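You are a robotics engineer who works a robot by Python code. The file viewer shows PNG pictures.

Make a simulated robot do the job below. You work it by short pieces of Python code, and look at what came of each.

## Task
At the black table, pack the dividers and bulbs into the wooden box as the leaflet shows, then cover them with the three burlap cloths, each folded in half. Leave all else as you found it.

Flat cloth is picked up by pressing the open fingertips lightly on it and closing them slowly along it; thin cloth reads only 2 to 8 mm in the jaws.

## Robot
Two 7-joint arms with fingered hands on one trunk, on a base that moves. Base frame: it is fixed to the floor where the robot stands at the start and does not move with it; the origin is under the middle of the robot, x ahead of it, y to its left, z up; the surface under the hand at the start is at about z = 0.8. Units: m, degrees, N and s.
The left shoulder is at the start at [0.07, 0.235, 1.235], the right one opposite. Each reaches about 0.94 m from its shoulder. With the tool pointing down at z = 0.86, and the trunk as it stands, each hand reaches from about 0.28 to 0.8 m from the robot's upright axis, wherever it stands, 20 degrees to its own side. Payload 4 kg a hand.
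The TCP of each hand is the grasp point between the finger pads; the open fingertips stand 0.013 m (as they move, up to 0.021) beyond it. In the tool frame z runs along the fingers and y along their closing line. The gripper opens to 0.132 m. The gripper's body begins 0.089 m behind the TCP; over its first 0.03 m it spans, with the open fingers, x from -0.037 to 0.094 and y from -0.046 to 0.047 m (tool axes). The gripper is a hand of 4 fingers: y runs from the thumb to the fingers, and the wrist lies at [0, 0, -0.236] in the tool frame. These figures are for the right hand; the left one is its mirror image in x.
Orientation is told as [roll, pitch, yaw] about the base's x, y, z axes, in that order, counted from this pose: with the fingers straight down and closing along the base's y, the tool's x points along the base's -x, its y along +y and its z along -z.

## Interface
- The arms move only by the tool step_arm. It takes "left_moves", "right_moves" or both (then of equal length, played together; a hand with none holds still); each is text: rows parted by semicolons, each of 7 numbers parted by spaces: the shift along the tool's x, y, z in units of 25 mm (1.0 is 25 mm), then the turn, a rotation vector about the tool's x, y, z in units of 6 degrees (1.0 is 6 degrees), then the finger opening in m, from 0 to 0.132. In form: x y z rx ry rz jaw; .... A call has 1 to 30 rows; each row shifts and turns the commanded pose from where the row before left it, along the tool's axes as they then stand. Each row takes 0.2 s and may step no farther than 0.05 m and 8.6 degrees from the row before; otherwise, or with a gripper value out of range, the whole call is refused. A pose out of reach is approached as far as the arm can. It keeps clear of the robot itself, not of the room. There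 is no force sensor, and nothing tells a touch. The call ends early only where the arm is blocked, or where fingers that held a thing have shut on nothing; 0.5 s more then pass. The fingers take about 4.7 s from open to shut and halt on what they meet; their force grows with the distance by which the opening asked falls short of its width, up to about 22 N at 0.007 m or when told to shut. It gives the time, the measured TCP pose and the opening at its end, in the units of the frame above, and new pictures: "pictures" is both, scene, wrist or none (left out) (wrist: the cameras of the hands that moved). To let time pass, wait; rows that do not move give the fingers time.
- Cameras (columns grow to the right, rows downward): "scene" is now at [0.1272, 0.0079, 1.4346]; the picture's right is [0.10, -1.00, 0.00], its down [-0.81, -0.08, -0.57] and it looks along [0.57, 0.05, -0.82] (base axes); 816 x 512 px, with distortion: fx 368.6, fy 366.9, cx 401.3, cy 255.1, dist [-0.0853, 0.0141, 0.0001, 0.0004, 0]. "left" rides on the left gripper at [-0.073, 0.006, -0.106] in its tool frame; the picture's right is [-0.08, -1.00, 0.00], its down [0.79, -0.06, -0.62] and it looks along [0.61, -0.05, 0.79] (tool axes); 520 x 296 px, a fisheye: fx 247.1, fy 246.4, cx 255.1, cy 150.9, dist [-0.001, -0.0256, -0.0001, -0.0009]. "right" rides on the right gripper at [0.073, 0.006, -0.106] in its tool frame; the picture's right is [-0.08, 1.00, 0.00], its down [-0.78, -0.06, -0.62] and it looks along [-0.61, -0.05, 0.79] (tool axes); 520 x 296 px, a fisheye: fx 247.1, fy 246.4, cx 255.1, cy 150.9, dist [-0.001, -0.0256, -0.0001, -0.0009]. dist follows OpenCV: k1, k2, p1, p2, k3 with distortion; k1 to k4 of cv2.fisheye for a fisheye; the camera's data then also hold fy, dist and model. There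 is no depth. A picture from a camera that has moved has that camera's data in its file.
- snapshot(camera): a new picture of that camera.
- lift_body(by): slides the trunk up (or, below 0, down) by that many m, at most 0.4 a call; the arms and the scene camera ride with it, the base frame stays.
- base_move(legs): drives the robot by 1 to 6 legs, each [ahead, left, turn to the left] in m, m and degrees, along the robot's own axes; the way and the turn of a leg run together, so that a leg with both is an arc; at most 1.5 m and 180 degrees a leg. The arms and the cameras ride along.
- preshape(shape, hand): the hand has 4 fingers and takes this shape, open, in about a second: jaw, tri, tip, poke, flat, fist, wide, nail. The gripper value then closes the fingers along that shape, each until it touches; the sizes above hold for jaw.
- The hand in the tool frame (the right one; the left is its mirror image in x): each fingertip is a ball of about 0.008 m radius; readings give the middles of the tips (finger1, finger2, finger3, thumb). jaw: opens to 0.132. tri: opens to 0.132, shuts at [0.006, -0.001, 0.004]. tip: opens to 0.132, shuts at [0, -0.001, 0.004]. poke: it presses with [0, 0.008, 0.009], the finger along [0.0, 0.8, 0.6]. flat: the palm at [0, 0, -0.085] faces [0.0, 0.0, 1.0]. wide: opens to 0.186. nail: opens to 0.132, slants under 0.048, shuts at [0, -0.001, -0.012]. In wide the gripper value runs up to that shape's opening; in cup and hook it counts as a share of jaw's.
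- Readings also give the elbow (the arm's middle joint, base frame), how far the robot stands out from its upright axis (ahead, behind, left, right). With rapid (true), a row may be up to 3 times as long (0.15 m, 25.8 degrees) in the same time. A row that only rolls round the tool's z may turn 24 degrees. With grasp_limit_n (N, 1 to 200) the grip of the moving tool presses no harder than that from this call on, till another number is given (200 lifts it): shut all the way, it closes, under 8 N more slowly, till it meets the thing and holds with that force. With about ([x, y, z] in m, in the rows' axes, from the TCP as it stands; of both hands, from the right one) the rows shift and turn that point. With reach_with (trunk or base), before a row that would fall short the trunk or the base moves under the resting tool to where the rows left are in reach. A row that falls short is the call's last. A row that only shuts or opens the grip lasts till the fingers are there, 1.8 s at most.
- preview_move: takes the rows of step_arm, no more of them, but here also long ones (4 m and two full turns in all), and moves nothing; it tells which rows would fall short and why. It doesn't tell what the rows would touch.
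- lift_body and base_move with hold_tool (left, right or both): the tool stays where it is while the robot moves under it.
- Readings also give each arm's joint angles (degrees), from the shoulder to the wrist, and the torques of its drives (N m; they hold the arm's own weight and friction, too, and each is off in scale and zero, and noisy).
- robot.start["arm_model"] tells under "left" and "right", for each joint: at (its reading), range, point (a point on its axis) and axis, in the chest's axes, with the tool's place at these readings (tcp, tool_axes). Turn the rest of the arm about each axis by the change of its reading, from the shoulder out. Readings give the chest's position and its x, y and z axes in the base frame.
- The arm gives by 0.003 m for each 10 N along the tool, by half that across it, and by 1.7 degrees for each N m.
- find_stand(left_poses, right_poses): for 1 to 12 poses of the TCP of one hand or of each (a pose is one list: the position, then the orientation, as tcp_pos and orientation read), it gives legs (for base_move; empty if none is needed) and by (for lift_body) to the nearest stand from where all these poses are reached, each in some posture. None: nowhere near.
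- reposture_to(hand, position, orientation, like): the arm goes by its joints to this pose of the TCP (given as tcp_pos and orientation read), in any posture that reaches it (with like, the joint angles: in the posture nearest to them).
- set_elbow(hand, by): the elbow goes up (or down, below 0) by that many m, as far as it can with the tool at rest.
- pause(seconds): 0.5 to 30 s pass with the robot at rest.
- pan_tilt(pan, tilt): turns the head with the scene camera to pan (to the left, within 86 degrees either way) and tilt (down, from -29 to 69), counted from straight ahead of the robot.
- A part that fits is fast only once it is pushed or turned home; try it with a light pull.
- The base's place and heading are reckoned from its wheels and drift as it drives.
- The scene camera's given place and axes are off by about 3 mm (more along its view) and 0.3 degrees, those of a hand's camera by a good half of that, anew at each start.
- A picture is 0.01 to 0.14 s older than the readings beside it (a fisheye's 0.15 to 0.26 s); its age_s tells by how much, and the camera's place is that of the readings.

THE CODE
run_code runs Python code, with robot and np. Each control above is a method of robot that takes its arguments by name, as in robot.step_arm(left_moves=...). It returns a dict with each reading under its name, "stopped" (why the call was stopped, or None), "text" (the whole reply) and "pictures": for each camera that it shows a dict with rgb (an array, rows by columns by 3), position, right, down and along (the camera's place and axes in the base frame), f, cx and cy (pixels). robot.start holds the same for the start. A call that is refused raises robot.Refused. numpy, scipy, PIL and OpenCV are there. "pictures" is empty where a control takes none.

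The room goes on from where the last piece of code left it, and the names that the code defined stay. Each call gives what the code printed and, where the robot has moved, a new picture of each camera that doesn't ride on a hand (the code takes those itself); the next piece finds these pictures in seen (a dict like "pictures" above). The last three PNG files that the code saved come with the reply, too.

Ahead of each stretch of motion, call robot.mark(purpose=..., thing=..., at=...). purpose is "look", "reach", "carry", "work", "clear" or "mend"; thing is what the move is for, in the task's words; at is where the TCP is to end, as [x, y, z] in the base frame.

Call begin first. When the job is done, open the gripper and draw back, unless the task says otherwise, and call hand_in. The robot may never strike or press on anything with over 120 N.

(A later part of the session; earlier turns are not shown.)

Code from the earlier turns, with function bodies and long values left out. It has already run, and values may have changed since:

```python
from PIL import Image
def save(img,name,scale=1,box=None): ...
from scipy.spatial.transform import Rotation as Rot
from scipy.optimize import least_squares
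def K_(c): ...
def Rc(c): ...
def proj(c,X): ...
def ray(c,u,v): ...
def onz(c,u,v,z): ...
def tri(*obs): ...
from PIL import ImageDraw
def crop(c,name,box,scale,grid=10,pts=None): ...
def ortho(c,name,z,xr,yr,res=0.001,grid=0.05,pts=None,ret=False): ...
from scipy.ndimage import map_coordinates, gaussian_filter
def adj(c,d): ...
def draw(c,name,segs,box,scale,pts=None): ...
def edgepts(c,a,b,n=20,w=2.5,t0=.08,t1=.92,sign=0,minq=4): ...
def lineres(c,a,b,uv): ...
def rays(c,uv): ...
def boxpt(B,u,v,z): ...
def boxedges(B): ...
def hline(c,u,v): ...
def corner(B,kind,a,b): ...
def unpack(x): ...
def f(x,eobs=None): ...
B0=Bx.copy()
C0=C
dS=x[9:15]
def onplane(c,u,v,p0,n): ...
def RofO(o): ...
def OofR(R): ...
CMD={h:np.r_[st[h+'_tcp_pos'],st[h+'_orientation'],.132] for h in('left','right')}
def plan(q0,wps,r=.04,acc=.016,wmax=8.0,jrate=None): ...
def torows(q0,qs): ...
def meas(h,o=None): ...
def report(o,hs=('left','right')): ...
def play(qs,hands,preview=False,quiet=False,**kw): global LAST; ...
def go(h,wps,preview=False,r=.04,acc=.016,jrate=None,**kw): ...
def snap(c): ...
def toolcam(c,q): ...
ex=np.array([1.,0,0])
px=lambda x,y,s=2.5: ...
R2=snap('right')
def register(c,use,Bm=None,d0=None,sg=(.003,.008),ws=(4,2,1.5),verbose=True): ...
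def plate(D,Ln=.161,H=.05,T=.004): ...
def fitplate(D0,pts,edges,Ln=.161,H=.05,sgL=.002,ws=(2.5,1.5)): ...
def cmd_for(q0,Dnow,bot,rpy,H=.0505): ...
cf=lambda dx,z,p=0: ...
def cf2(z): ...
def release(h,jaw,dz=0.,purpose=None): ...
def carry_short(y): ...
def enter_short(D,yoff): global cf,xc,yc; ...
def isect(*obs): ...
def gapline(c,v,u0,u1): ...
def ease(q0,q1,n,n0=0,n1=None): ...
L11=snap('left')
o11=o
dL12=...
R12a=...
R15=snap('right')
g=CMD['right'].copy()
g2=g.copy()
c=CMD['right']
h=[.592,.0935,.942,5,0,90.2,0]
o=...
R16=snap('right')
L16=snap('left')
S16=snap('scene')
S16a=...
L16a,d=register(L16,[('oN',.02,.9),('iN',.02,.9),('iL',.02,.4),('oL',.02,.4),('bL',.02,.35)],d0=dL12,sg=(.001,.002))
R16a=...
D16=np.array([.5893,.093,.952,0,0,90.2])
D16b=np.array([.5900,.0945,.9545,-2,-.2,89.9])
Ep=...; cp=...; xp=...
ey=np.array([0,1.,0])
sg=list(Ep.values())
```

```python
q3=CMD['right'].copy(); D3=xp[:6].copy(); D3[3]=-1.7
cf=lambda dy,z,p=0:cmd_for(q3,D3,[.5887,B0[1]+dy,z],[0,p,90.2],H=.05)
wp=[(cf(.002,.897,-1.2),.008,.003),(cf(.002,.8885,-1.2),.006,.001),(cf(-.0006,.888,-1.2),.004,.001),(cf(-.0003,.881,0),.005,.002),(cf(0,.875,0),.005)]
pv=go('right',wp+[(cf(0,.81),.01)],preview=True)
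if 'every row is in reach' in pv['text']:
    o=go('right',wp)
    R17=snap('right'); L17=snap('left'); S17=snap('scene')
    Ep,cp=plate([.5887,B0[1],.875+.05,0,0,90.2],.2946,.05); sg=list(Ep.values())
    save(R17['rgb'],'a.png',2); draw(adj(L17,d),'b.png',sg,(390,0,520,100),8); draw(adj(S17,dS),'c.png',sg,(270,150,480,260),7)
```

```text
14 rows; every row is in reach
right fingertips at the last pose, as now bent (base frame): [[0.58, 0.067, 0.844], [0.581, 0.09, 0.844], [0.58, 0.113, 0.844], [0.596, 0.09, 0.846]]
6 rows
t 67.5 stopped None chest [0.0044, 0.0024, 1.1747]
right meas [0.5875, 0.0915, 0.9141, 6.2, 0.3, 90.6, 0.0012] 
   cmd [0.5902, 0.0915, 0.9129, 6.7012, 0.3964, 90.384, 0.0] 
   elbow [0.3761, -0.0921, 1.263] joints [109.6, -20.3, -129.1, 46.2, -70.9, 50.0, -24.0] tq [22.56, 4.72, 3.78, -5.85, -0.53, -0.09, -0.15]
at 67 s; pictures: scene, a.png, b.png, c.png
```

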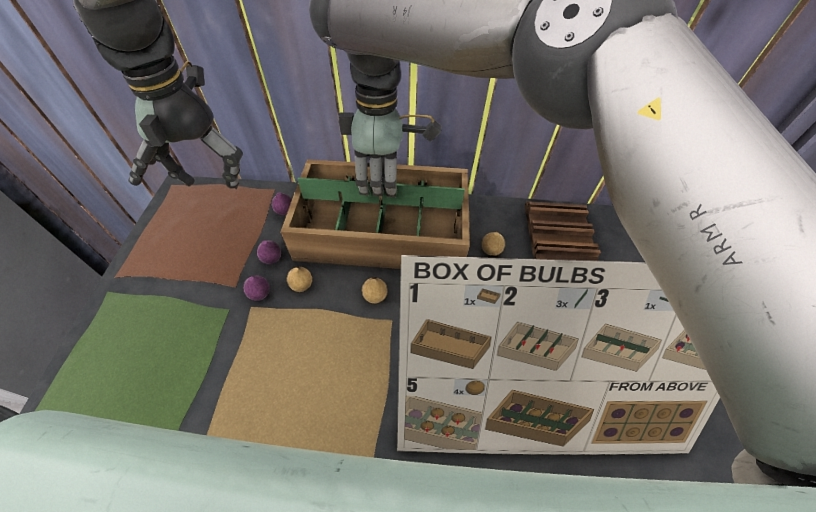

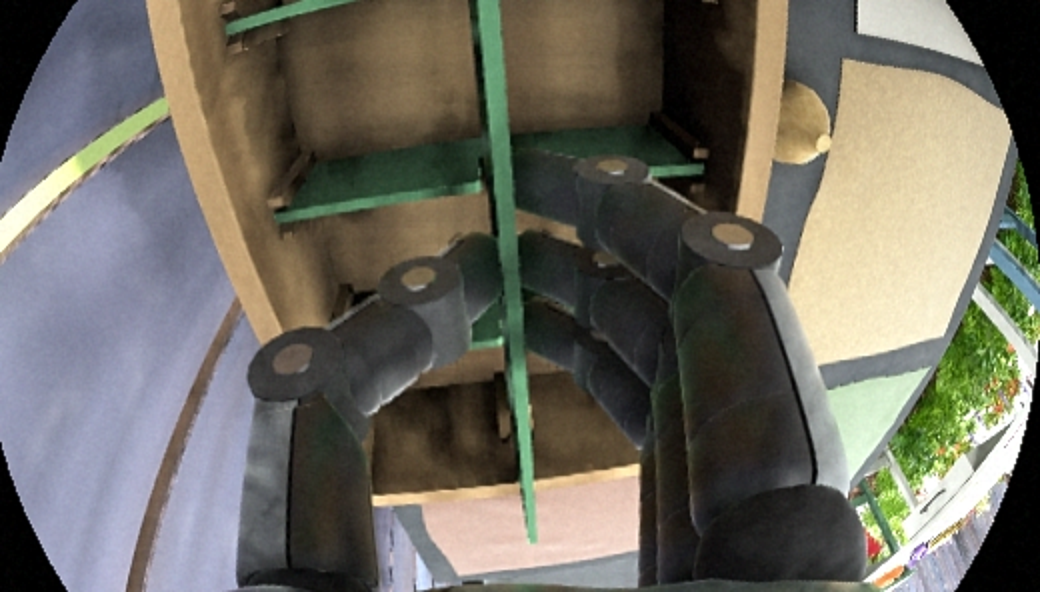

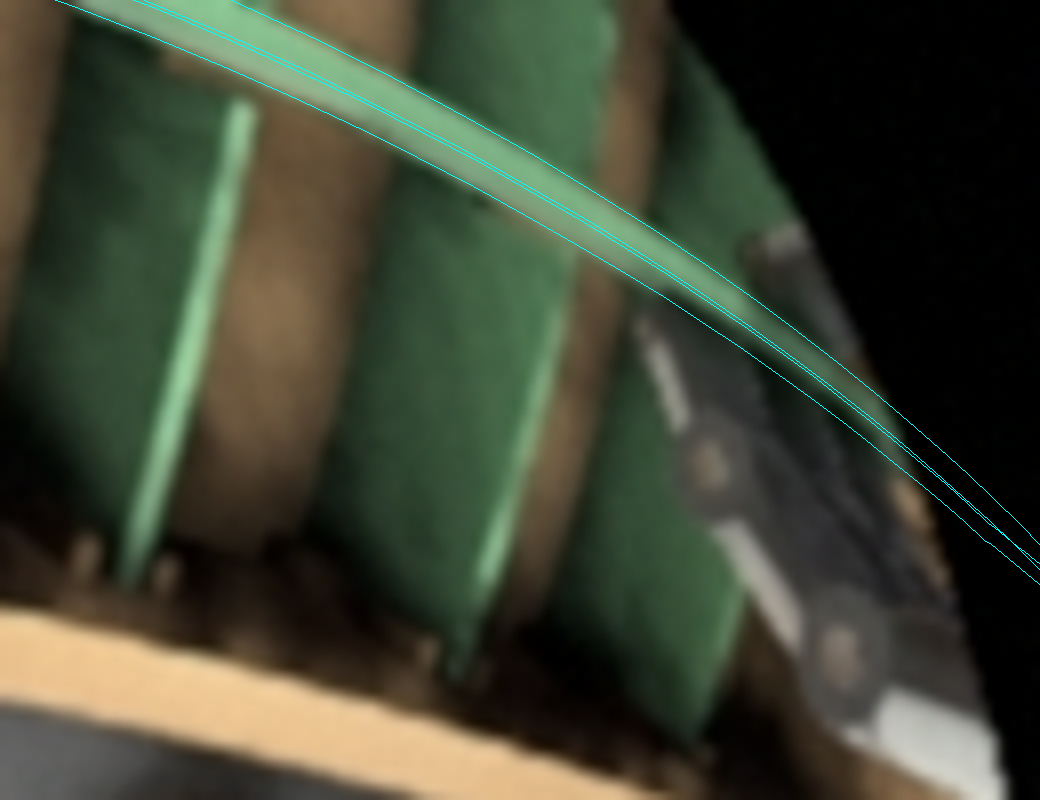

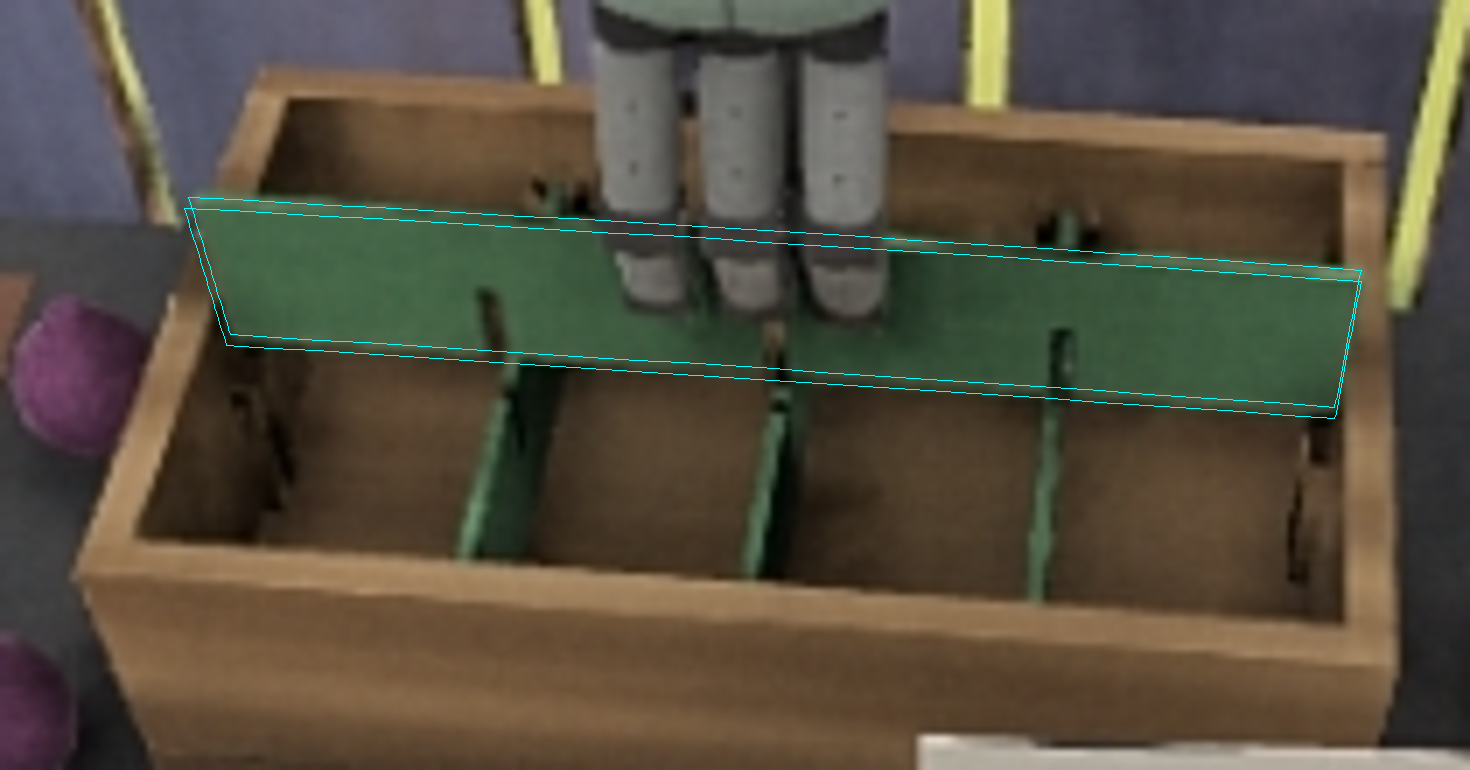

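```python
o=go('right',[(cf(0,.866),.005,.003),(cf(0,.845),.007,.003),(cf(0,.8375),.004)])
R18=snap('right'); L18=snap('left'); S18=snap('scene')
Ep,cp=plate([.5887,B0[1],.8375+.05,0,0,90.2],.2946,.05); sg=list(Ep.values())
save(R18['rgb'],'a.png',2); draw(adj(L18,d),'b.png',sg,(390,0,520,100),8); draw(adj(S18,dS),'c.png',sg,(270,150,480,260),7)
```

```text
7 rows
t 69.2 stopped None chest [0.0044, 0.0025, 1.1747]
right meas [0.5873, 0.0916, 0.8763, 6.2, 0.3, 90.5, 0.0009] 
   cmd [0.5902, 0.0915, 0.8754, 6.7012, 0.3964, 90.384, 0.0] 
   elbow [0.3812, -0.093, 1.241] joints [105.6, -20.2, -129.3, 45.9, -68.7, 46.4, -22.7] tq [21.76, 4.24, 3.65, -5.36, -0.66, -0.23, -0.22]
at 69 s; pictures: scene, a.png, b.png, c.png
```

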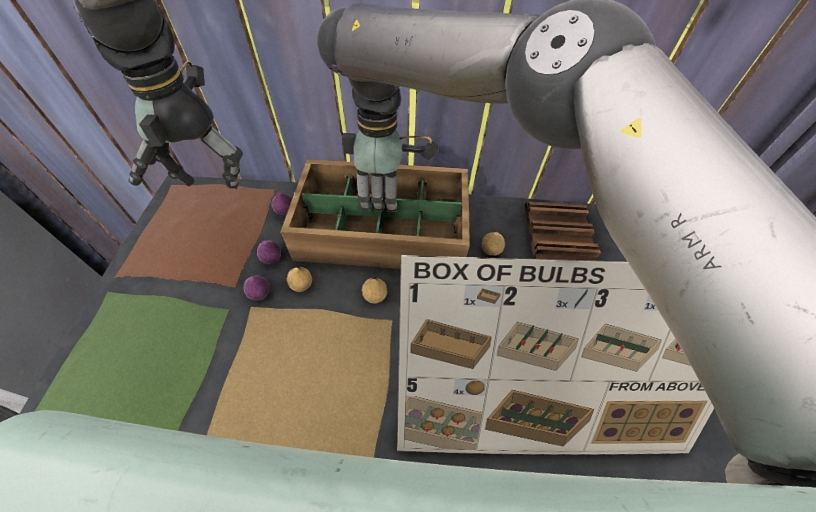

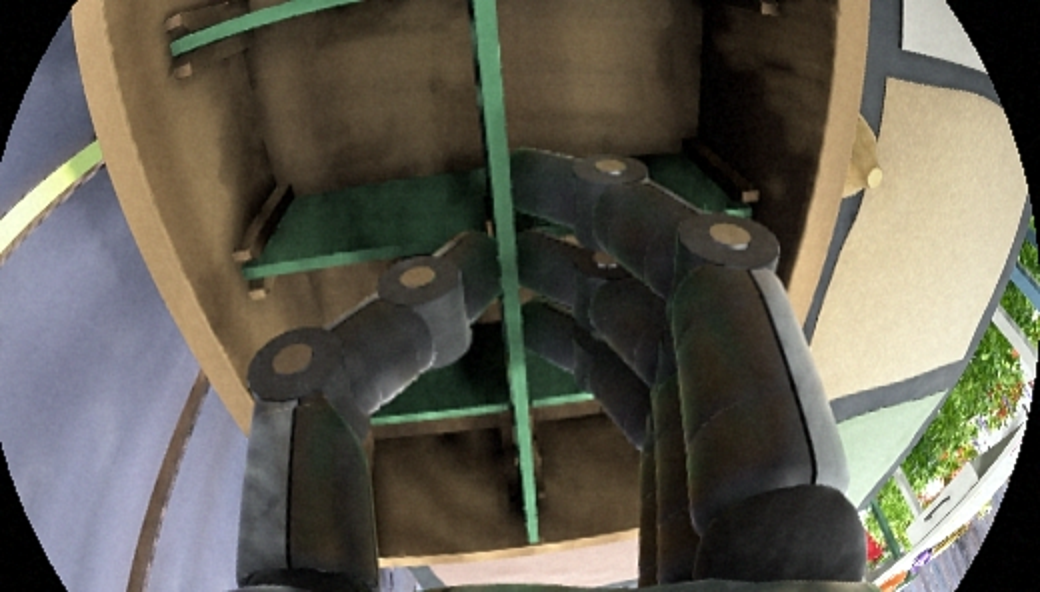

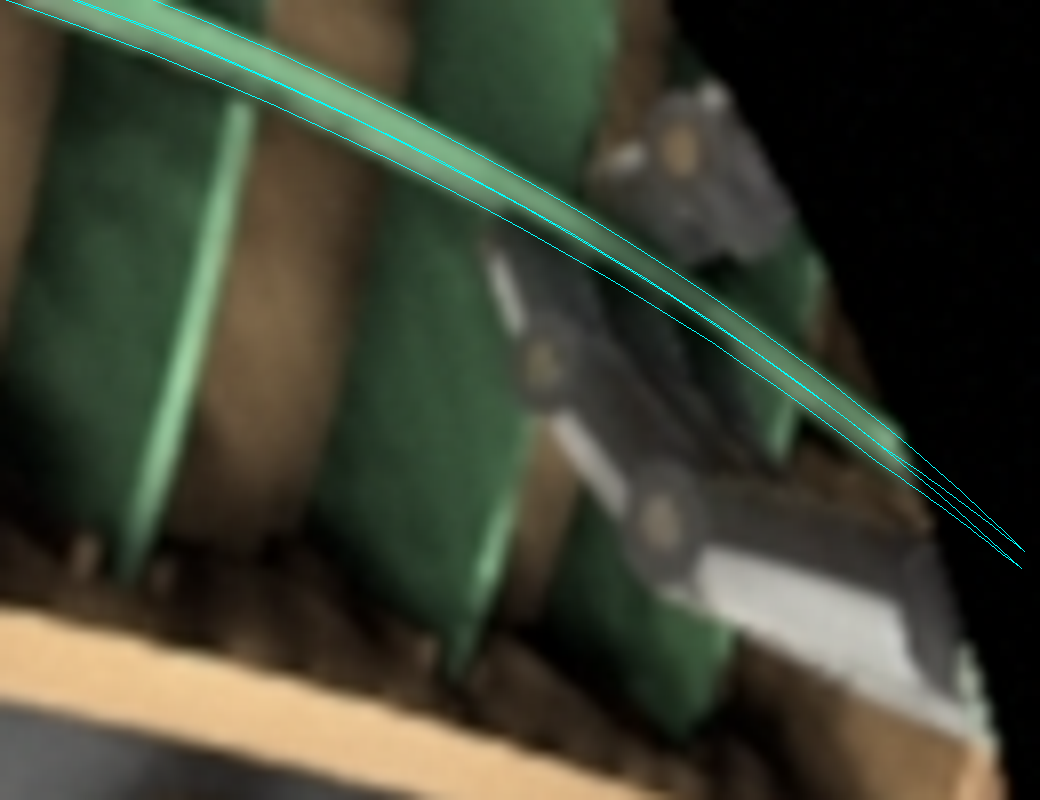

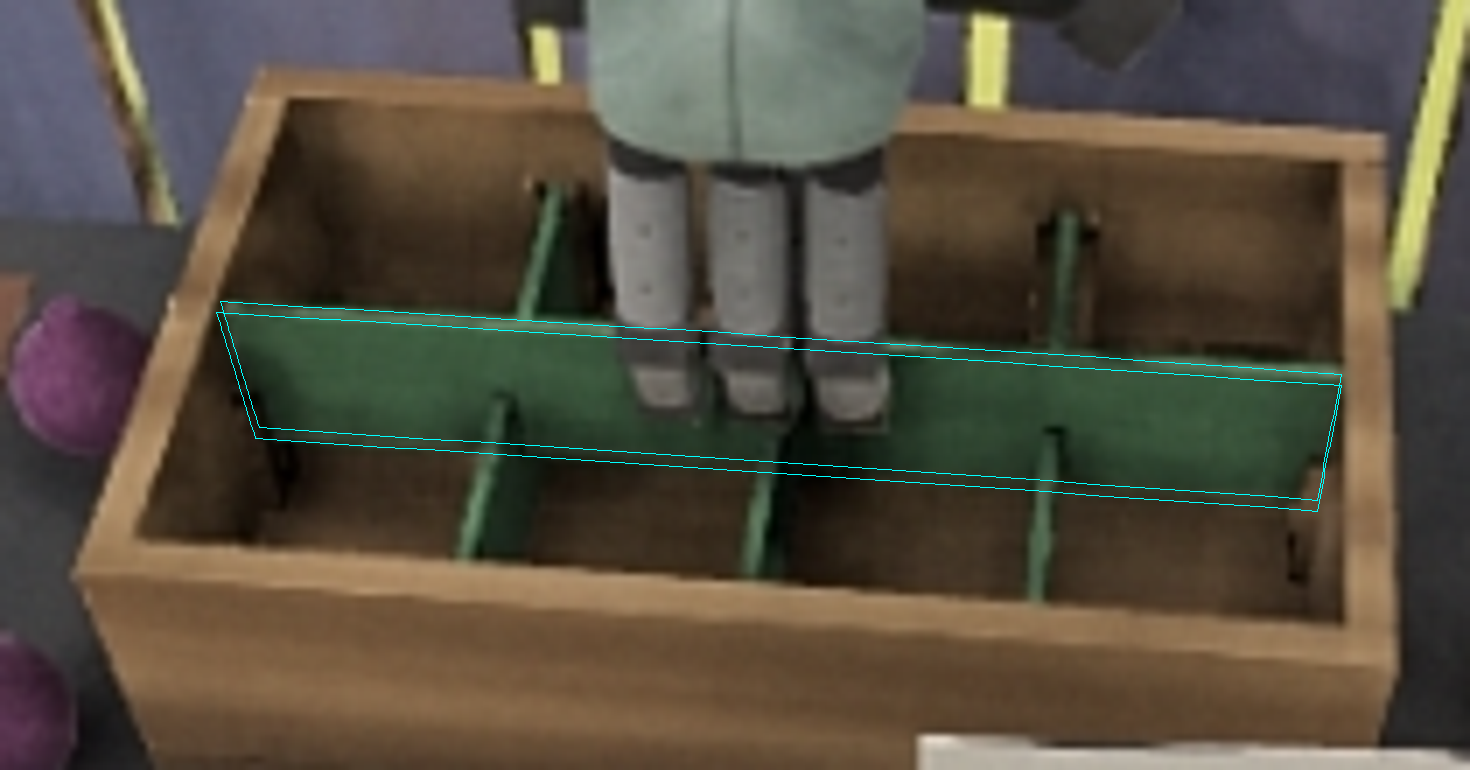

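```python
robot.mark(purpose='clear',thing='long divider',at=CMD['right'][:3].round(4).tolist())
o=play(release('right',.014),['right'])
R19=snap('right'); L19=snap('left'); S19=snap('scene')
Ep,cp=plate([.5887,B0[1],.8625,0,0,90.2],.2946,.05); sg=list(Ep.values())
save(R19['rgb'],'a.png',2); crop(L19,'b.png',(390,0,520,100),8); draw(adj(S19,dS),'c.png',sg,(270,150,480,260),7)
```

```text
1 rows
t 71.3 stopped None chest [0.0044, 0.0021, 1.1747]
right meas [0.5865, 0.0907, 0.8765, 6.2, 0.3, 90.6, 0.0161] 
   cmd [0.5902, 0.0915, 0.8754, 6.7012, 0.3964, 90.384, 0.014] 
   elbow [0.382, -0.095, 1.242] joints [105.7, -19.7, -128.7, 46.8, -68.8, 45.8, -22.6] tq [22.67, 2.58, 5.08, -5.42, -0.04, 0.12, -0.21]
at 71 s; pictures: scene, a.png, b.png, c.png
```

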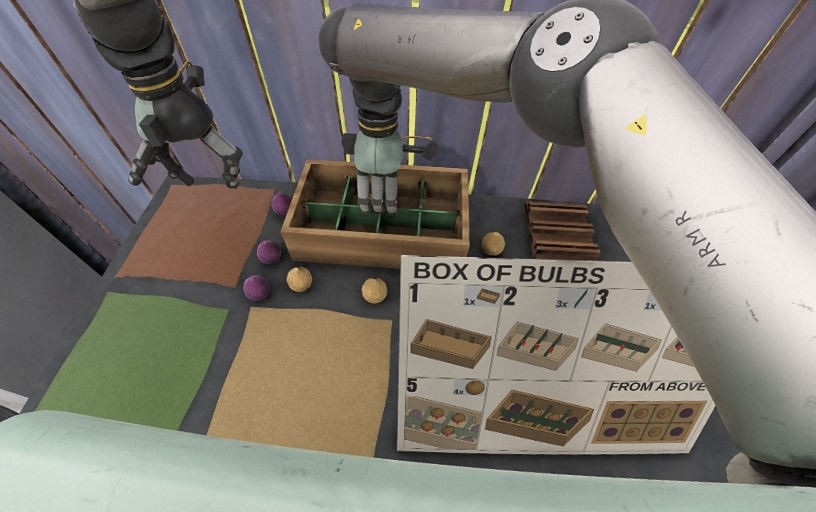

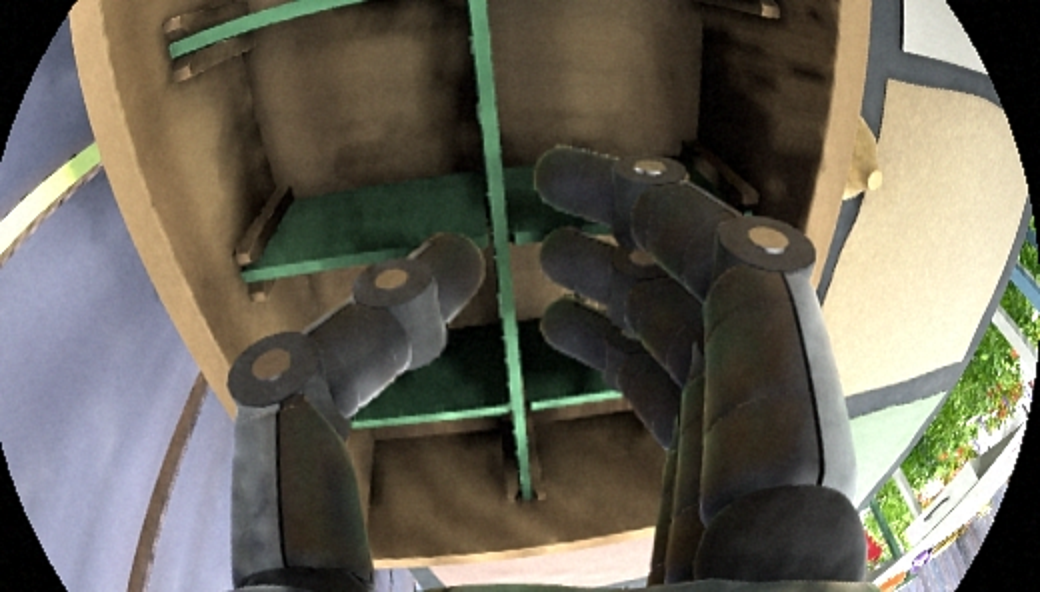

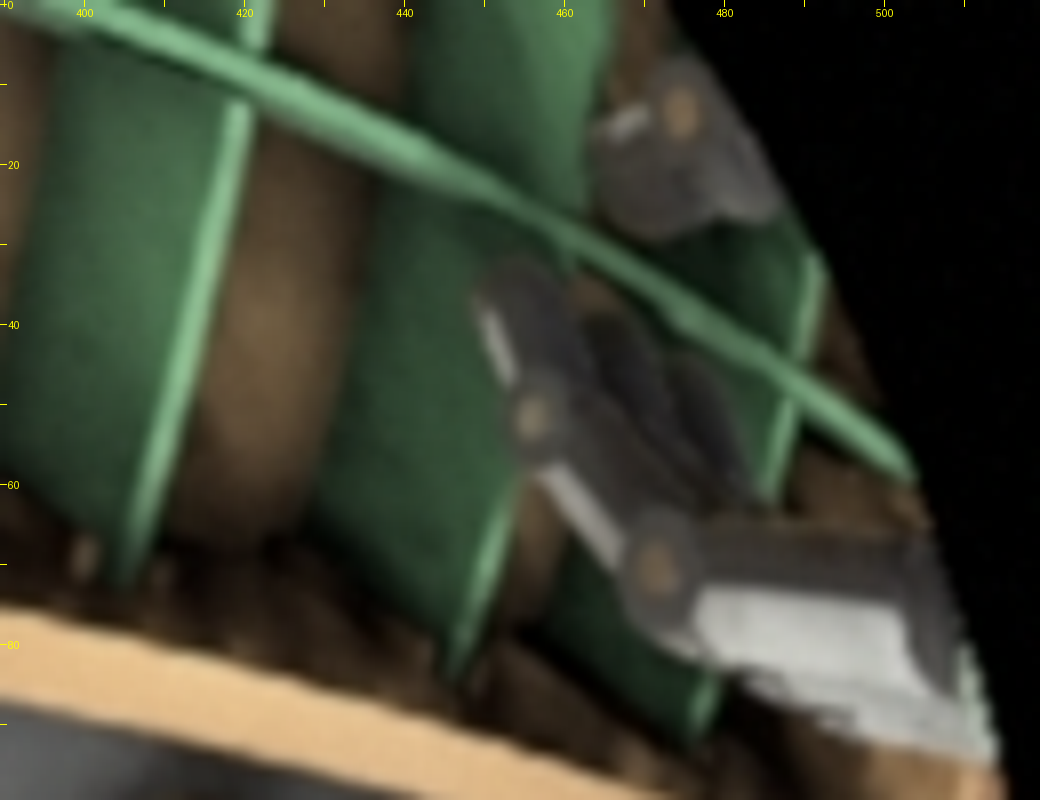

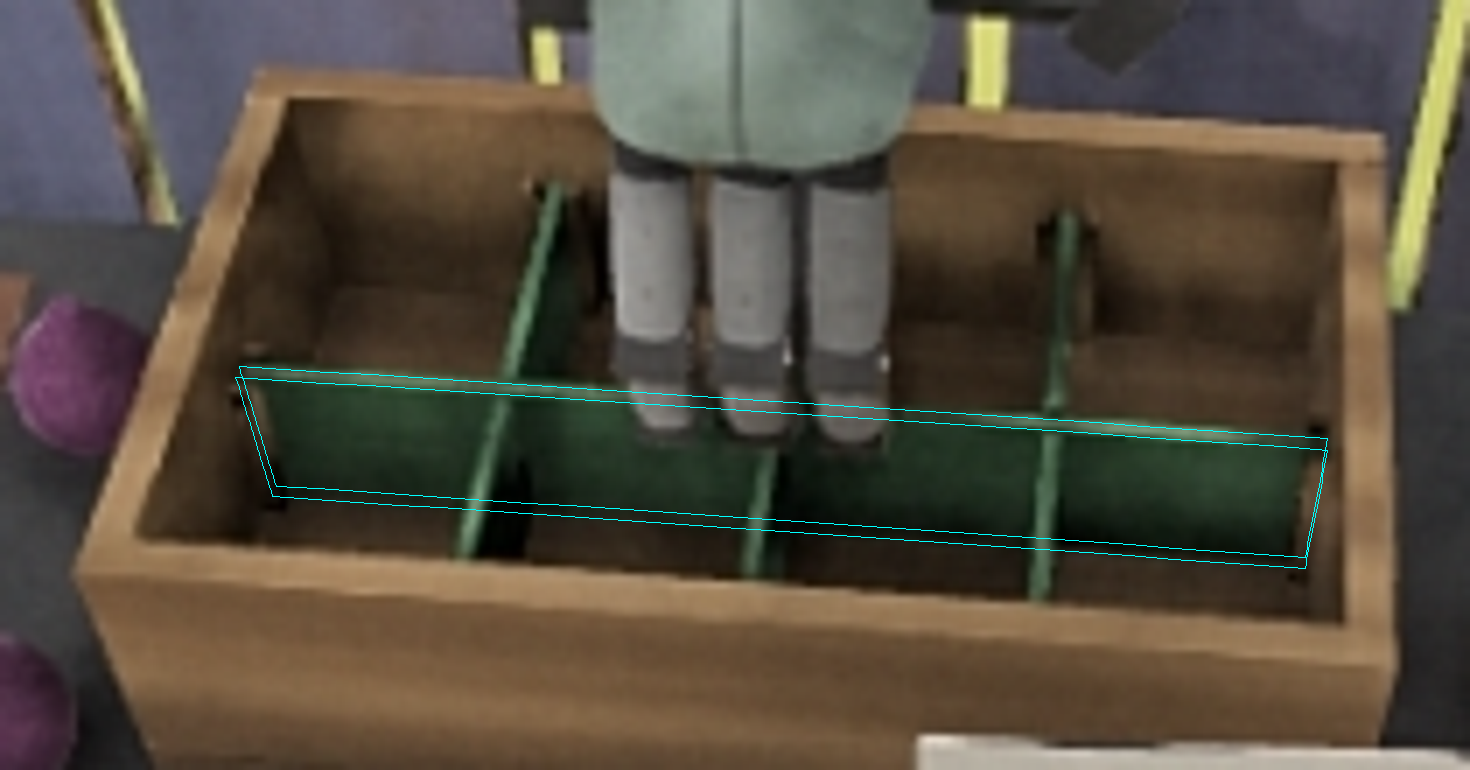

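```python
TL=toolcam(L11,meas('left',o11))
print('tips',proj(TL,o11['left_fingertips'])*2.5)
for nm,(u,v),xx in[('DIP',(388,320),-.0095),('PIP',(288,437),-.0105),('uDIP',(143,255),-.0325),('uPIP',(150,340),-.0335),('tIP',(872,355),-.0105),('tMCP',(1002,472),-.0115),('uMCP',(300,690),-.033)]:
    print(nm,onplane(TL,*px(u,v),[xx,0,0],ex).round(4))
def ballfit(c,X,r=.021,skip=None):
    """fit a circle cone to the outline of a bulb near X; returns ray and half angle"""
    img=c['rgb'].astype(float); p=np.array(c['position']); dvec=np.array(X)-p; dist=np.linalg.norm(dvec); dvec/=dist; ha=np.arcsin(r/dist)
    for it in range(3):
        e1=np.cross(dvec,[0,0,1.]); e1/=np.linalg.norm(e1); e2=np.cross(dvec,e1); out=[]
        for a in np.linspace(0,2*np.pi,48,endpoint=False):
            n=np.cos(a)*e1+np.sin(a)*e2; ss=np.linspace(.6,1.4,61) if it==0 else np.linspace(.8,1.2,41)
            dd=np.cos(ss*ha)[:,None]*dvec+np.sin(ss*ha)[:,None]*n; uv=proj(c,p+dd*dist)
            pr=np.stack([map_coordinates(img[...,ch],[uv[:,1],uv[:,0]],order=1,mode='nearest') for ch in range(3)],1)
            f_=pr[:,0]-pr[:,2]*0 ; f_=np.abs(pr[:,0]-pr[:,1])+np.abs(pr[:,2]-pr[:,1]); g=f_[:-8]-f_[8:]; i=np.argmax(g)
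            if g[i]>6: out.append(dd[i+4])
        out=np.array(out)
        f=lambda x:(np.arccos(out@((dvec+x[0]*e1+x[1]*e2)/np.linalg.norm(dvec+x[0]*e1+x[1]*e2)))-x[2])*c['f']/.4
        x_=least_squares(f,[0,0,ha],loss='cauchy',x_scale=.01).x
        dvec=dvec+x_[0]*e1+x_[1]*e2; dvec/=np.linalg.norm(dvec); ha=x_[2]
    return dvec,ha,proj(c,p+out)
def bulbfit(X,cs):
    A=np.zeros((3,3));b=np.zeros(3);hs=[]
    for c in cs:
        dv,ha,_=ballfit(c,X); p=np.array(c['position']); M=(np.eye(3)-np.outer(dv,dv))/np.sum((p-X)**2); A+=M;b+=M@p;hs.append((p,ha))
    X=np.linalg.solve(A,b); return X.round(4),[float(np.round(2*np.linalg.norm(X-p)*np.sin(h),4)) for p,h in hs]
BU={'P1':[.622,.304,.819],'P2':[.4997,.2935,.819],'P3':[.4216,.2928,.819],'P4':[.452,-.100,.819],'Y1':[.447,.2205,.819],'Y2':[.437,.085,.819],'Y3':[.457,-.002,.819],'Y4':[.558,-.124,.819]}
R15a=adj(R15,np.array([.0015,0,.0015,0,0,0]))
views={'P1':[C0['S'],S16a,R12a],'P2':[C0['S'],S16a,C0['L'],L16a],'P3':[C0['S'],S16a,C0['L'],L16a],'Y1':[C0['S'],S16a,C0['L'],L16a],'Y2':[C0['S'],S16a,C0['L'],L16a,R16a],'Y3':[C0['L'],L16a,R15a],'P4':[C0['L'],L16a,R15a],'Y4':[C0['S'],C0['R'],R15a]}
for k in BU:
    X,ds=bulbfit(np.array(BU[k]),views[k]); print(k,X,ds)
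crop(R15,'a.png',(170,190,340,296),8)
```

```text
tips [[158.55744189 259.5596951 ]
 [474.49443548 315.29433794]
 [216.86773254 418.45391207]
 [795.13627604 338.66160354]]
DIP [-0.0095  0.0477 -0.013 ]
PIP [-0.0105  0.0534 -0.0473]
uDIP [-0.0325  0.0906 -0.0286]
uPIP [-0.0335  0.0659 -0.0551]
tIP [-0.0105 -0.0448 -0.0161]
tMCP [-0.0115 -0.0593 -0.0478]
uMCP [-0.033   0.0252 -0.0935]
P1 [0.6275 0.3066 0.8086] [0.0439, 0.043, 0.0496]
P2 [0.4988 0.2948 0.8182] [0.0431, 0.0436, 0.0431, 0.0424]
P3 [0.4216 0.2941 0.8174] [0.0432, 0.0433, 0.0431, 0.0426]
P4 [ 0.4521 -0.0929  0.8182] [0.0435, 0.0422, 0.0437]
Y1 [0.4465 0.2222 0.8173] [0.0435, 0.0436, 0.0441, 0.044]
Y2 [0.4367 0.0865 0.8175] [0.0437, 0.0437, 0.0442, 0.044, 0.0432]
Y3 [0.4581 0.0031 0.8177] [0.0447, 0.0516, 0.0412]
Y4 [ 0.5582 -0.1243  0.8172] [0.0433, 0.0435, 0.0433]
at 71 s; pictures: a.png
```

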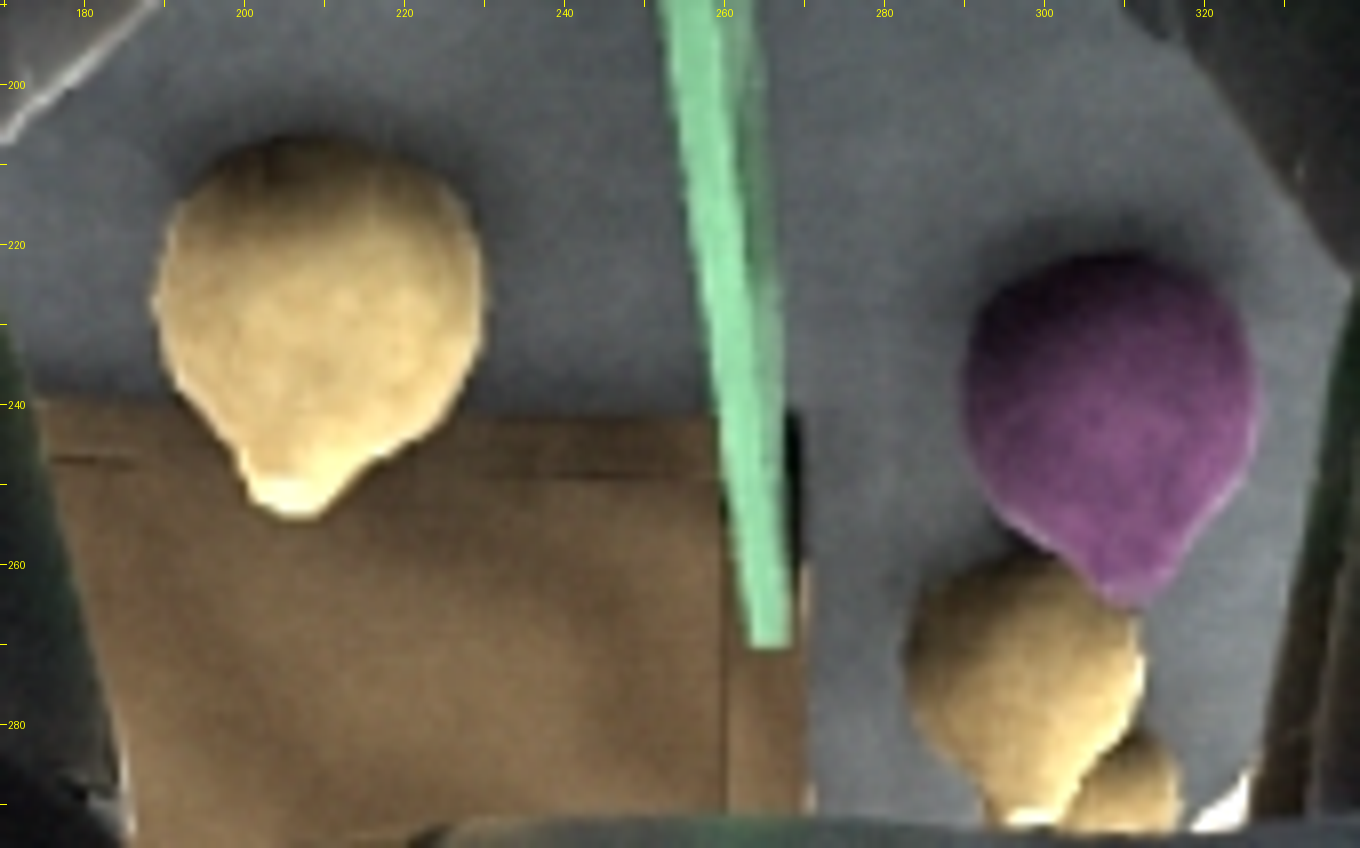

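```python
def handpts(w,shape='tip',hand='left'):
    t=(w-.027)/(.0536-.027); li=lambda a,b:np.array(a)+t*(np.array(b)-np.array(a))
    F=[li((.022,.005),(.035,.005)),li((.038,-.0103),(.0477,-.013)),li((.0482,-.044),(.0534,-.0473)),np.array((.025,-.093))]
    Th=[li((-.0232,.004),(-.036,.004)),li((-.0325,-.0134),(-.0448,-.016)),li((-.051,-.044),(-.0593,-.0478)),np.array((-.03,-.09))]
    U=[np.array(p) for p in((.1033,-.012),(.0906,-.0286),(.066,-.055),(.025,-.093))]
    rf=[.0082,.009,.0105,.011]; rt=[.0088,.010,.0115,.012]
    ch=[(0,F,rf),(0,Th,rt),(.023,U if shape=='tip' else F,rf),(-.023,U if shape=='tip' else F,rf)]
    P=[];Rr=[];I=[]
    for k,(xx,J,rr) in enumerate(ch):
        for i in range(3):
            for s in np.linspace(0,1,7)[:-1]:
                p=J[i]+(J[i+1]-J[i])*s; P.append([xx,p[0],p[1]]); Rr.append(rr[i]+(rr[i+1]-rr[i])*s); I.append(k)
    sx=-1 if hand=='left' else 1
    for p,r_ in(([0,0,-.125],.046),([sx*.076,.006,-.11],.02),([-sx*.05,0,-.12],.018),([0,0,-.18],.045),([0,0,-.236],.055)): P.append(p);Rr.append(r_);I.append(4)
    return np.array(P),np.array(Rr),np.array(I)
WI,LI=B0[3]/2-B0[6],B0[4]/2-B0[6]; ZF=.8125; ZD=.8628; ZT=.889
OB=[]
def addb(x0,x1,y0,y1,z1): OB.append([x0,x1,y0,y1,.7,z1])
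addb(WI,WI+.012,-LI-.012,LI+.012,ZT);addb(-WI-.012,-WI,-LI-.012,LI+.012,ZT);addb(-WI,WI,LI,LI+.012,ZT);addb(-WI,WI,-LI-.012,-LI,ZT)
addb(-.0025,.0025,-LI,LI,ZD); addb(-2,2,-2,2,.8015); addb(-WI,WI,-LI,LI,ZF)
for y in(-.074,0,.074):
    addb(-WI,WI,y-.0025,y+.0025,ZD)
    for s in(-1,1): addb(*sorted([s*WI,s*(WI-.006)]),y-.009,y+.009,.866)
for s in(-1,1): addb(-.009,.009,*sorted([s*LI,s*(LI-.006)]),.866)
OB=np.array(OB)
def sdf(X,ob=OB):
    lo=ob[:,[0,2,4]];hi=ob[:,[1,3,5]]; q=np.maximum(lo[None]-X[:,None],X[:,None]-hi[None])
    return (np.linalg.norm(np.maximum(q,0),axis=2)+np.minimum(q.max(2),0)).min(1)
def bulbsd(X,cs):
    if not len(cs): return np.full(len(X),1.)
    cs=np.array(cs); d=np.linalg.norm(X[:,None]-cs[None],axis=2)-.022; d2=np.linalg.norm(X[:,None]-(cs+[0,0,.022])[None],axis=2)-.009
    return np.minimum(d,d2).min(1)
def place_clear(v,others,dl=.007,ws=(.041,.049),shape='tip'):
    bx,by,h,ro,pi,ya=v; R=RofO([ro,pi,ya]); cb=np.array([bx,by,ZF+.016+h]); m=1
    for w in ws:
        P,Rr,I=HP[(w,shape)]; X=cb+(P-[0,-.0005,.0045+dl])@R.T
        m=min(m,(np.minimum(sdf(X),bulbsd(X,others))-Rr).min())
    return min(m,sdf(cb[None],OB[[i for i in range(len(OB)) if i not in(5,6)]])[0]-.022)
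HP={(w,s):handpts(w,s) for w in(.041,.049) for s in('tip','jaw')}
from scipy.optimize import differential_evolution
import time
def best(cell,yaw,tr,tp,others=(),cl=.0015,shape='tip',dl=.007):
    cx_,cy_=cell
    f=lambda v:v[2]+20*max(0,cl-place_clear(v,others,shape=shape,dl=dl))+2e-5*(abs(v[3])+abs(v[4]))
    r_=differential_evolution(f,[(cx_-.017,cx_+.017),(cy_-.013,cy_+.013),(0,.04),(-tr,tr+1e-3),(-tp,tp+1e-3),yaw],popsize=10,maxiter=45,tol=1e-3,seed=1,polish=False)
    v=r_.x; return np.r_[(v[:2]-cell).round(4),v[2].round(4),v[3:].round(0)].tolist(),round(place_clear(v,others,shape=shape,dl=dl),4)
t0=time.time()
for nm,cell in(('corner',(-.042,.112)),('mid',(-.042,.037))):
    for yw in((0,90),(90,180),(180,270),(270,360)):
        print(nm,yw,best(cell,yw,0,0),best(cell,yw,15,25))
print(time.time()-t0)
```

```text
corner (0, 90) ([0.0067, -0.0057, 0.0336, 0.0, 0.0, 49.0], np.float64(0.0016)) ([0.0134, -0.0111, 0.032, -9.0, -1.0, 49.0], np.float64(0.0017))
corner (90, 180) ([0.0133, -0.006, 0.0371, 0.0, 0.0, 116.0], np.float64(0.0015)) ([-0.0045, -0.0104, 0.0303, 14.0, -15.0, 130.0], np.float64(0.0016))
corner (180, 270) ([0.0054, -0.0047, 0.0314, 0.0, 0.0, 229.0], np.float64(0.0015)) ([0.0031, 0.0018, 0.0317, -8.0, 9.0, 226.0], np.float64(0.0017))
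corner (270, 360) ([0.0069, -0.0117, 0.0363, 0.0, 0.0, 303.0], np.float64(0.0015)) ([0.0153, 0.005, 0.0315, 13.0, 14.0, 310.0], np.float64(0.0016))
mid (0, 90) ([0.0125, 0.0001, 0.0342, 0.0, 0.0, 36.0], np.float64(0.0016)) ([-0.0046, 0.0071, 0.0291, 14.0, 7.0, 43.0], np.float64(0.0016))
mid (90, 180) ([0.0124, -0.0, 0.0341, 0.0, 0.0, 145.0], np.float64(0.0015)) ([-0.0002, -0.0068, 0.0289, 13.0, -0.0, 135.0], np.float64(0.0015))
mid (180, 270) ([0.0048, 0.0002, 0.0278, 0.0, 0.0, 225.0], np.float64(0.0015)) ([0.0006, 0.0026, 0.0293, -6.0, -0.0, 225.0], np.float64(0.0016))
mid (270, 360) ([0.0049, -0.0002, 0.0279, 0.0, 0.0, 315.0], np.float64(0.0015)) ([0.0015, 0.0032, 0.0283, 3.0, 16.0, 314.0], np.float64(0.002))
8.269828796386719
at 71 s; pictures: none, as the robot has not moved
```

```python
# outline of Y4 as a body of revolution
def outline(c,X,prof):
    pts=[]
    for z,r_ in prof:
        a=np.linspace(0,2*np.pi,60); pts.append(np.c_[X[0]+r_*np.cos(a),X[1]+r_*np.sin(a),np.full(60,z)])
    return pts
prof=[(.8015,.009),(.805,.0155),(.811,.0205),(.8175,.0218),(.824,.0207),(.830,.017),(.835,.012),(.840,.0075),(.8465,.005)]
for nm,c,box in(('a.png',R15a,(180,198,240,262)),('b.png',adj(R2,np.array([.002,0,.0015,0,0,0])),(228,200,288,264))):
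    im=Image.fromarray(c['rgb']).crop(box); s_=12; im=im.resize((im.width*s_,im.height*s_),Image.BICUBIC); d_=ImageDraw.Draw(im)
    for P_ in outline(c,[.5582,-.1243],prof): d_.line([tuple(p) for p in (proj(c,P_)-box[:2]+.5)*s_],fill=(0,255,255))
    im.rotate(180).save(nm)
for dl,ws in((.007,(.041,.046)),(.011,(.038,.043)),(.014,(.035,.040))):
    HP={(w,'tip'):handpts(w) for w in ws}
    pc=place_clear
    place_clear.__defaults__=(dl,ws,'tip')
    for nm,cell in(('corner',(-.042,.112)),('mid',(-.042,.037))):
        print(dl,nm,[best(cell,yw,0,0,dl=dl)[0] for yw in((0,90),(180,270))],best(cell,(180,270),15,20,dl=dl)[0],best(cell,(0,90),15,20,dl=dl)[0])
```

```text
0.007 corner [[0.0065, -0.0053, 0.0319, 0.0, 0.0, 49.0], [0.0052, -0.0043, 0.0298, 0.0, 0.0, 229.0]] [0.0086, -0.011, 0.0324, 7.0, -5.0, 230.0] [0.0145, -0.0112, 0.0315, -11.0, -1.0, 49.0]
0.007 mid [[0.0119, -0.0001, 0.0327, 0.0, 0.0, 35.0], [0.0046, 0.0005, 0.0259, 0.0, 0.0, 225.0]] [0.0048, -0.002, 0.0268, 2.0, -4.0, 226.0] [0.0001, 0.0052, 0.0273, 12.0, 1.0, 44.0]
0.011 corner [[0.0062, -0.0053, 0.0249, 0.0, 0.0, 49.0], [0.0051, -0.0046, 0.0244, 0.0, 0.0, 229.0]] [0.0039, -0.0009, 0.0244, -3.0, 4.0, 228.0] [0.0156, -0.0115, 0.0277, -10.0, -3.0, 47.0]
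0.011 mid [[0.0102, 0.0003, 0.0278, 0.0, 0.0, 34.0], [0.0044, 0.0008, 0.0205, 0.0, 0.0, 225.0]] [0.0028, -0.0049, 0.0207, 5.0, -14.0, 226.0] [-0.0016, 0.0069, 0.0207, 13.0, -2.0, 46.0]
0.014 corner [[0.0062, -0.0053, 0.0194, 0.0, 0.0, 49.0], [0.005, -0.0043, 0.0195, 0.0, 0.0, 229.0]] [0.0037, -0.0034, 0.021, -3.0, -1.0, 229.0] [0.007, -0.0113, 0.023, -5.0, 8.0, 52.0]
0.014 mid [[0.008, -0.0025, 0.0269, 0.0, 0.0, 56.0], [0.0044, 0.001, 0.016, 0.0, 0.0, 224.0]] [-0.0042, -0.0022, 0.0165, -2.0, -16.0, 226.0] [-0.0036, 0.0071, 0.0176, 13.0, 2.0, 46.0]
at 71 s; pictures: a.png, b.png
```

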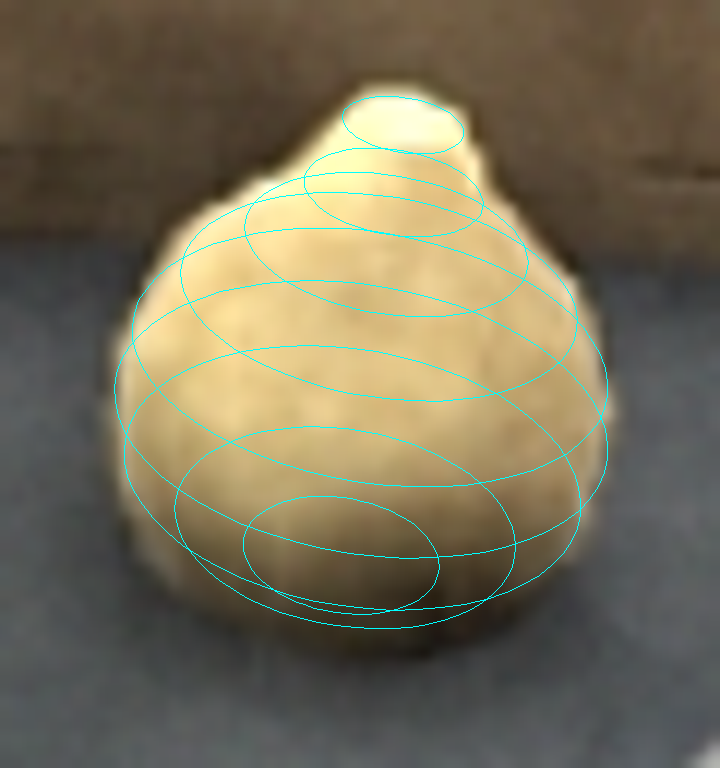

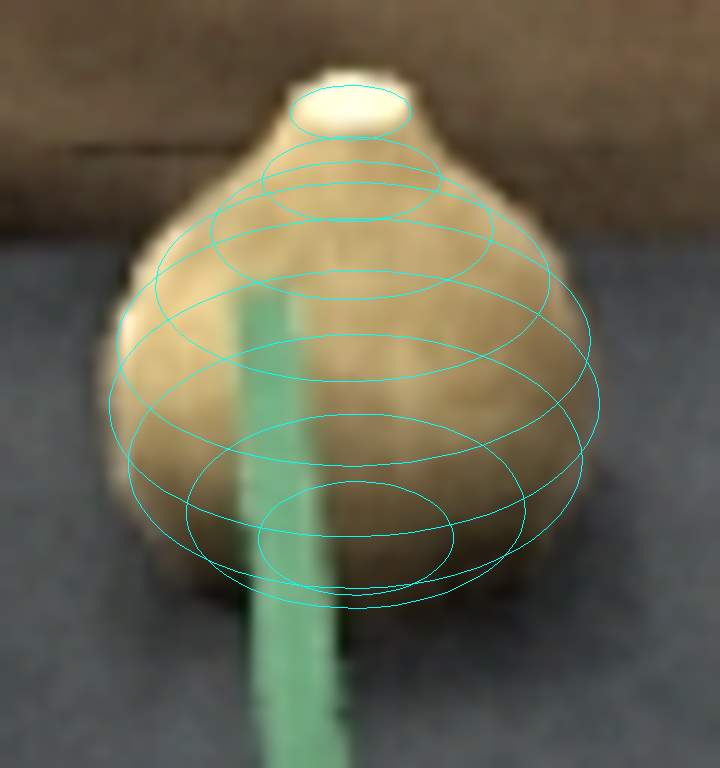

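```python
BU={'P1':[.6235,.3045,.8175],'P2':[.4988,.2948,.8175],'P3':[.4216,.2941,.8175],'P4':[.4521,-.0929,.8175],'Y1':[.4465,.2222,.8175],'Y2':[.4367,.0865,.8175],'Y3':[.4581,.0031,.8175],'Y4':[.5582,-.1243,.8175]}
for c in(C0['S'],S16a):
    dv,ha,_=ballfit(c,np.array(BU['P1'])); p=np.array(c['position']); print('P1',(p+dv*(.8175-p[2])/dv[2]).round(4))
Rb=Rot.from_euler('z',B0[2]).as_matrix(); cb0=np.array([B0[0],B0[1],0])
RACK=np.array([[.485,.675,-.325,-.2,.7,.835]])
def leafsd(X):
    xb=.385+.055*(.03-X[:,1])-(X[:,2]-.8)*(.04/.27); q=np.c_[X[:,0]-xb,X[:,1]-.035,-.42-X[:,1],X[:,2]-1.075]
    return np.linalg.norm(np.maximum(q,0),axis=1)+np.minimum(q.max(1),0)
def world_clear(q,hand,w,others,shape='tip',table=False):
    P,Rr,I=handpts(w,shape,hand); X=np.array(q[:3])+P@RofO(q[3:6]).T
    d=np.stack([sdf((X-cb0)@Rb,OB if table else np.delete(OB,5,0)),bulbsd(X,others),leafsd(X),sdf(X,RACK),.77-X[:,0]])-Rr
    return d.min()
order=['P2','P4','P1','P3','Y1','Y4','Y2','Y3']
for i,k in enumerate(order):
    oth=[BU[j] for j in order[i+1:]]; hand='right' if k in('P4','Y4','Y3') else 'left'
    print(k,hand,{ya:int(1000*min(world_clear([*BU[k][:2],z,0,0,ya],hand,.056,oth) for z in(.834,.85,.87,.89))) for ya in range(-60,250,15)})
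dl=.0115; ws=(.038,.043); HP={(w,'tip'):handpts(w) for w in ws}; place_clear.__defaults__=(dl,ws,'tip')
for nm,cell,yw in(('NL',(-.042,.112),(0,90)),('FL',(.042,.112),(90,180)),('FL',(.042,.112),(-90,0)),('midN',(-.042,.037),(-90,0)),('midF',(.042,.037),(0,90))):
    print(nm,best(cell,yw,0,0,dl=dl))
```

```text
P1 [0.6217 0.3042 0.8175]
P1 [0.6211 0.3044 0.8175]
P2 left {-60: 12, -45: 19, -30: 8, -15: -2, 0: -15, 15: -15, 30: -16, 45: -11, 60: 1, 75: 9, 90: 9, 105: 9, 120: 7, 135: 0, 150: -1, 165: -15, 180: -14, 195: -14, 210: -14, 225: -14, 240: -10}
P4 right {-60: -14, -45: -14, -30: -11, -15: -13, 0: -13, 15: -14, 30: -8, 45: -27, 60: -40, 75: -46, 90: -45, 105: -47, 120: -43, 135: -33, 150: -16, 165: 4, 180: 7, 195: 9, 210: 4, 225: 11, 240: -8}
P1 left {-60: 10, -45: -1, -30: -11, -15: -17, 0: -16, 15: -17, 30: -11, 45: -2, 60: 10, 75: 24, 90: 18, 105: -4, 120: -14, 135: -12, 150: -13, 165: -12, 180: -12, 195: -12, 210: -10, 225: -13, 240: -15}
P3 left {-60: 42, -45: 37, -30: 29, -15: 20, 0: 13, 15: 9, 30: 10, 45: 16, 60: 13, 75: 19, 90: 32, 105: 48, 120: 48, 135: 39, 150: 30, 165: 20, 180: 11, 195: 9, 210: -6, 225: -14, 240: -12}
Y1 left {-60: -14, -45: -9, -30: 1, -15: 12, 0: 24, 15: 21, 30: 7, 45: -5, 60: -14, 75: -16, 90: -16, 105: -16, 120: -12, 135: 1, 150: 16, 165: 11, 180: 14, 195: -8, 210: -14, 225: -14, 240: -14}
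Y4 right {-60: -14, -45: -13, -30: -14, -15: -14, 0: -10, 15: -14, 30: -10, 45: -13, 60: -12, 75: 5, 90: 22, 105: 27, 120: 4, 135: 2, 150: -6, 165: -12, 180: -15, 195: -13, 210: -7, 225: 2, 240: 3}
Y2 left {-60: -13, -45: -14, -30: -14, -15: 1, 0: 20, 15: 18, 30: 17, 45: 5, 60: -4, 75: -10, 90: -12, 105: -10, 120: -28, 135: -13, 150: -22, 165: 0, 180: 2, 195: 2, 210: -14, 225: -14, 240: -13}
Y3 right {-60: -15, -45: -13, -30: -7, -15: -15, 0: -2, 15: -2, 30: -3, 45: -15, 60: -16, 75: -35, 90: -34, 105: -35, 120: -32, 135: -22, 150: -5, 165: 10, 180: 4, 195: -13, 210: -13, 225: -10, 240: -15}
NL ([0.0063, -0.0053, 0.0245, 0.0, 0.0, 49.0], np.float64(0.0015))
FL ([-0.0055, -0.0049, 0.0242, 0.0, 0.0, 131.0], np.float64(0.0015))
FL ([-0.0062, -0.0054, 0.0243, 0.0, 0.0, -49.0], np.float64(0.0015))
midN ([0.0045, -0.0007, 0.02, 0.0, 0.0, -45.0], np.float64(0.0015))
midF ([-0.0045, -0.0007, 0.02, 0.0, 0.0, 45.0], np.float64(0.0015))
at 71 s; pictures: none, as the robot has not moved
```

```python
BU['P1']=[.6214,.3043,.8175]
OFF={'right':np.array([.0015,0,.0015]),'left':np.array([-.002,0,-.003])}   # true minus told
def lag(h): return meas(h)[:3]-CMD[h][:3]
def pathclear(qs,hand,others,off=None,shape='tip'):
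    off=OFF[hand]+lag(hand) if off is None else off
    cl=[world_clear(np.r_[q[:3]+off,q[3:6]],hand,min(q[6],.06) if q[6]>.02 else .039,others,shape)-max(0,q[6]-.06)/4 for q in qs]
    return int(1000*min(cl)),int(np.argmin(cl)),len(qs)
rest=lambda *ex_:[BU[k] for k in BU if k not in ex_]
c=CMD['right']
robot.mark(purpose='clear',thing='long divider',at=[.575,.075,.94])
o=go('right',[([c[0],c[1],.9,*c[3:6],.02],.02,.01),([.575,.075,.945,2,0,105,.03],.03)],quiet=True)
robot.mark(purpose='reach',thing='purple bulb',at=[.452,-.093,.834])
o=robot.preshape(shape='tip',hand='right'); LAST=o; CMD['right'][6]=.132
t=np.array(BU['P4'])-OFF['right']-np.array([-.003,-.001,0])
qs=plan(CMD['right'],[([.52,-.03,.955,0,0,172,.08],.04,.04),([t[0],t[1],.94,0,0,186,.062],.03,.025),([t[0],t[1],.895,0,0,186,.056],.02)],jrate=.0056)
print(pathclear(qs,'right',rest('P4')))
pv=play(qs,['right'],preview=True)
```

```text
(22, 16, 17)
17 rows; every row is in reach
right fingertips at the last pose, as now bent (base frame): [[0.483, -0.191, 0.904], [0.458, -0.165, 0.888], [0.438, -0.196, 0.903], [0.443, -0.022, 0.889]]
at 74 s; pictures: scene
```

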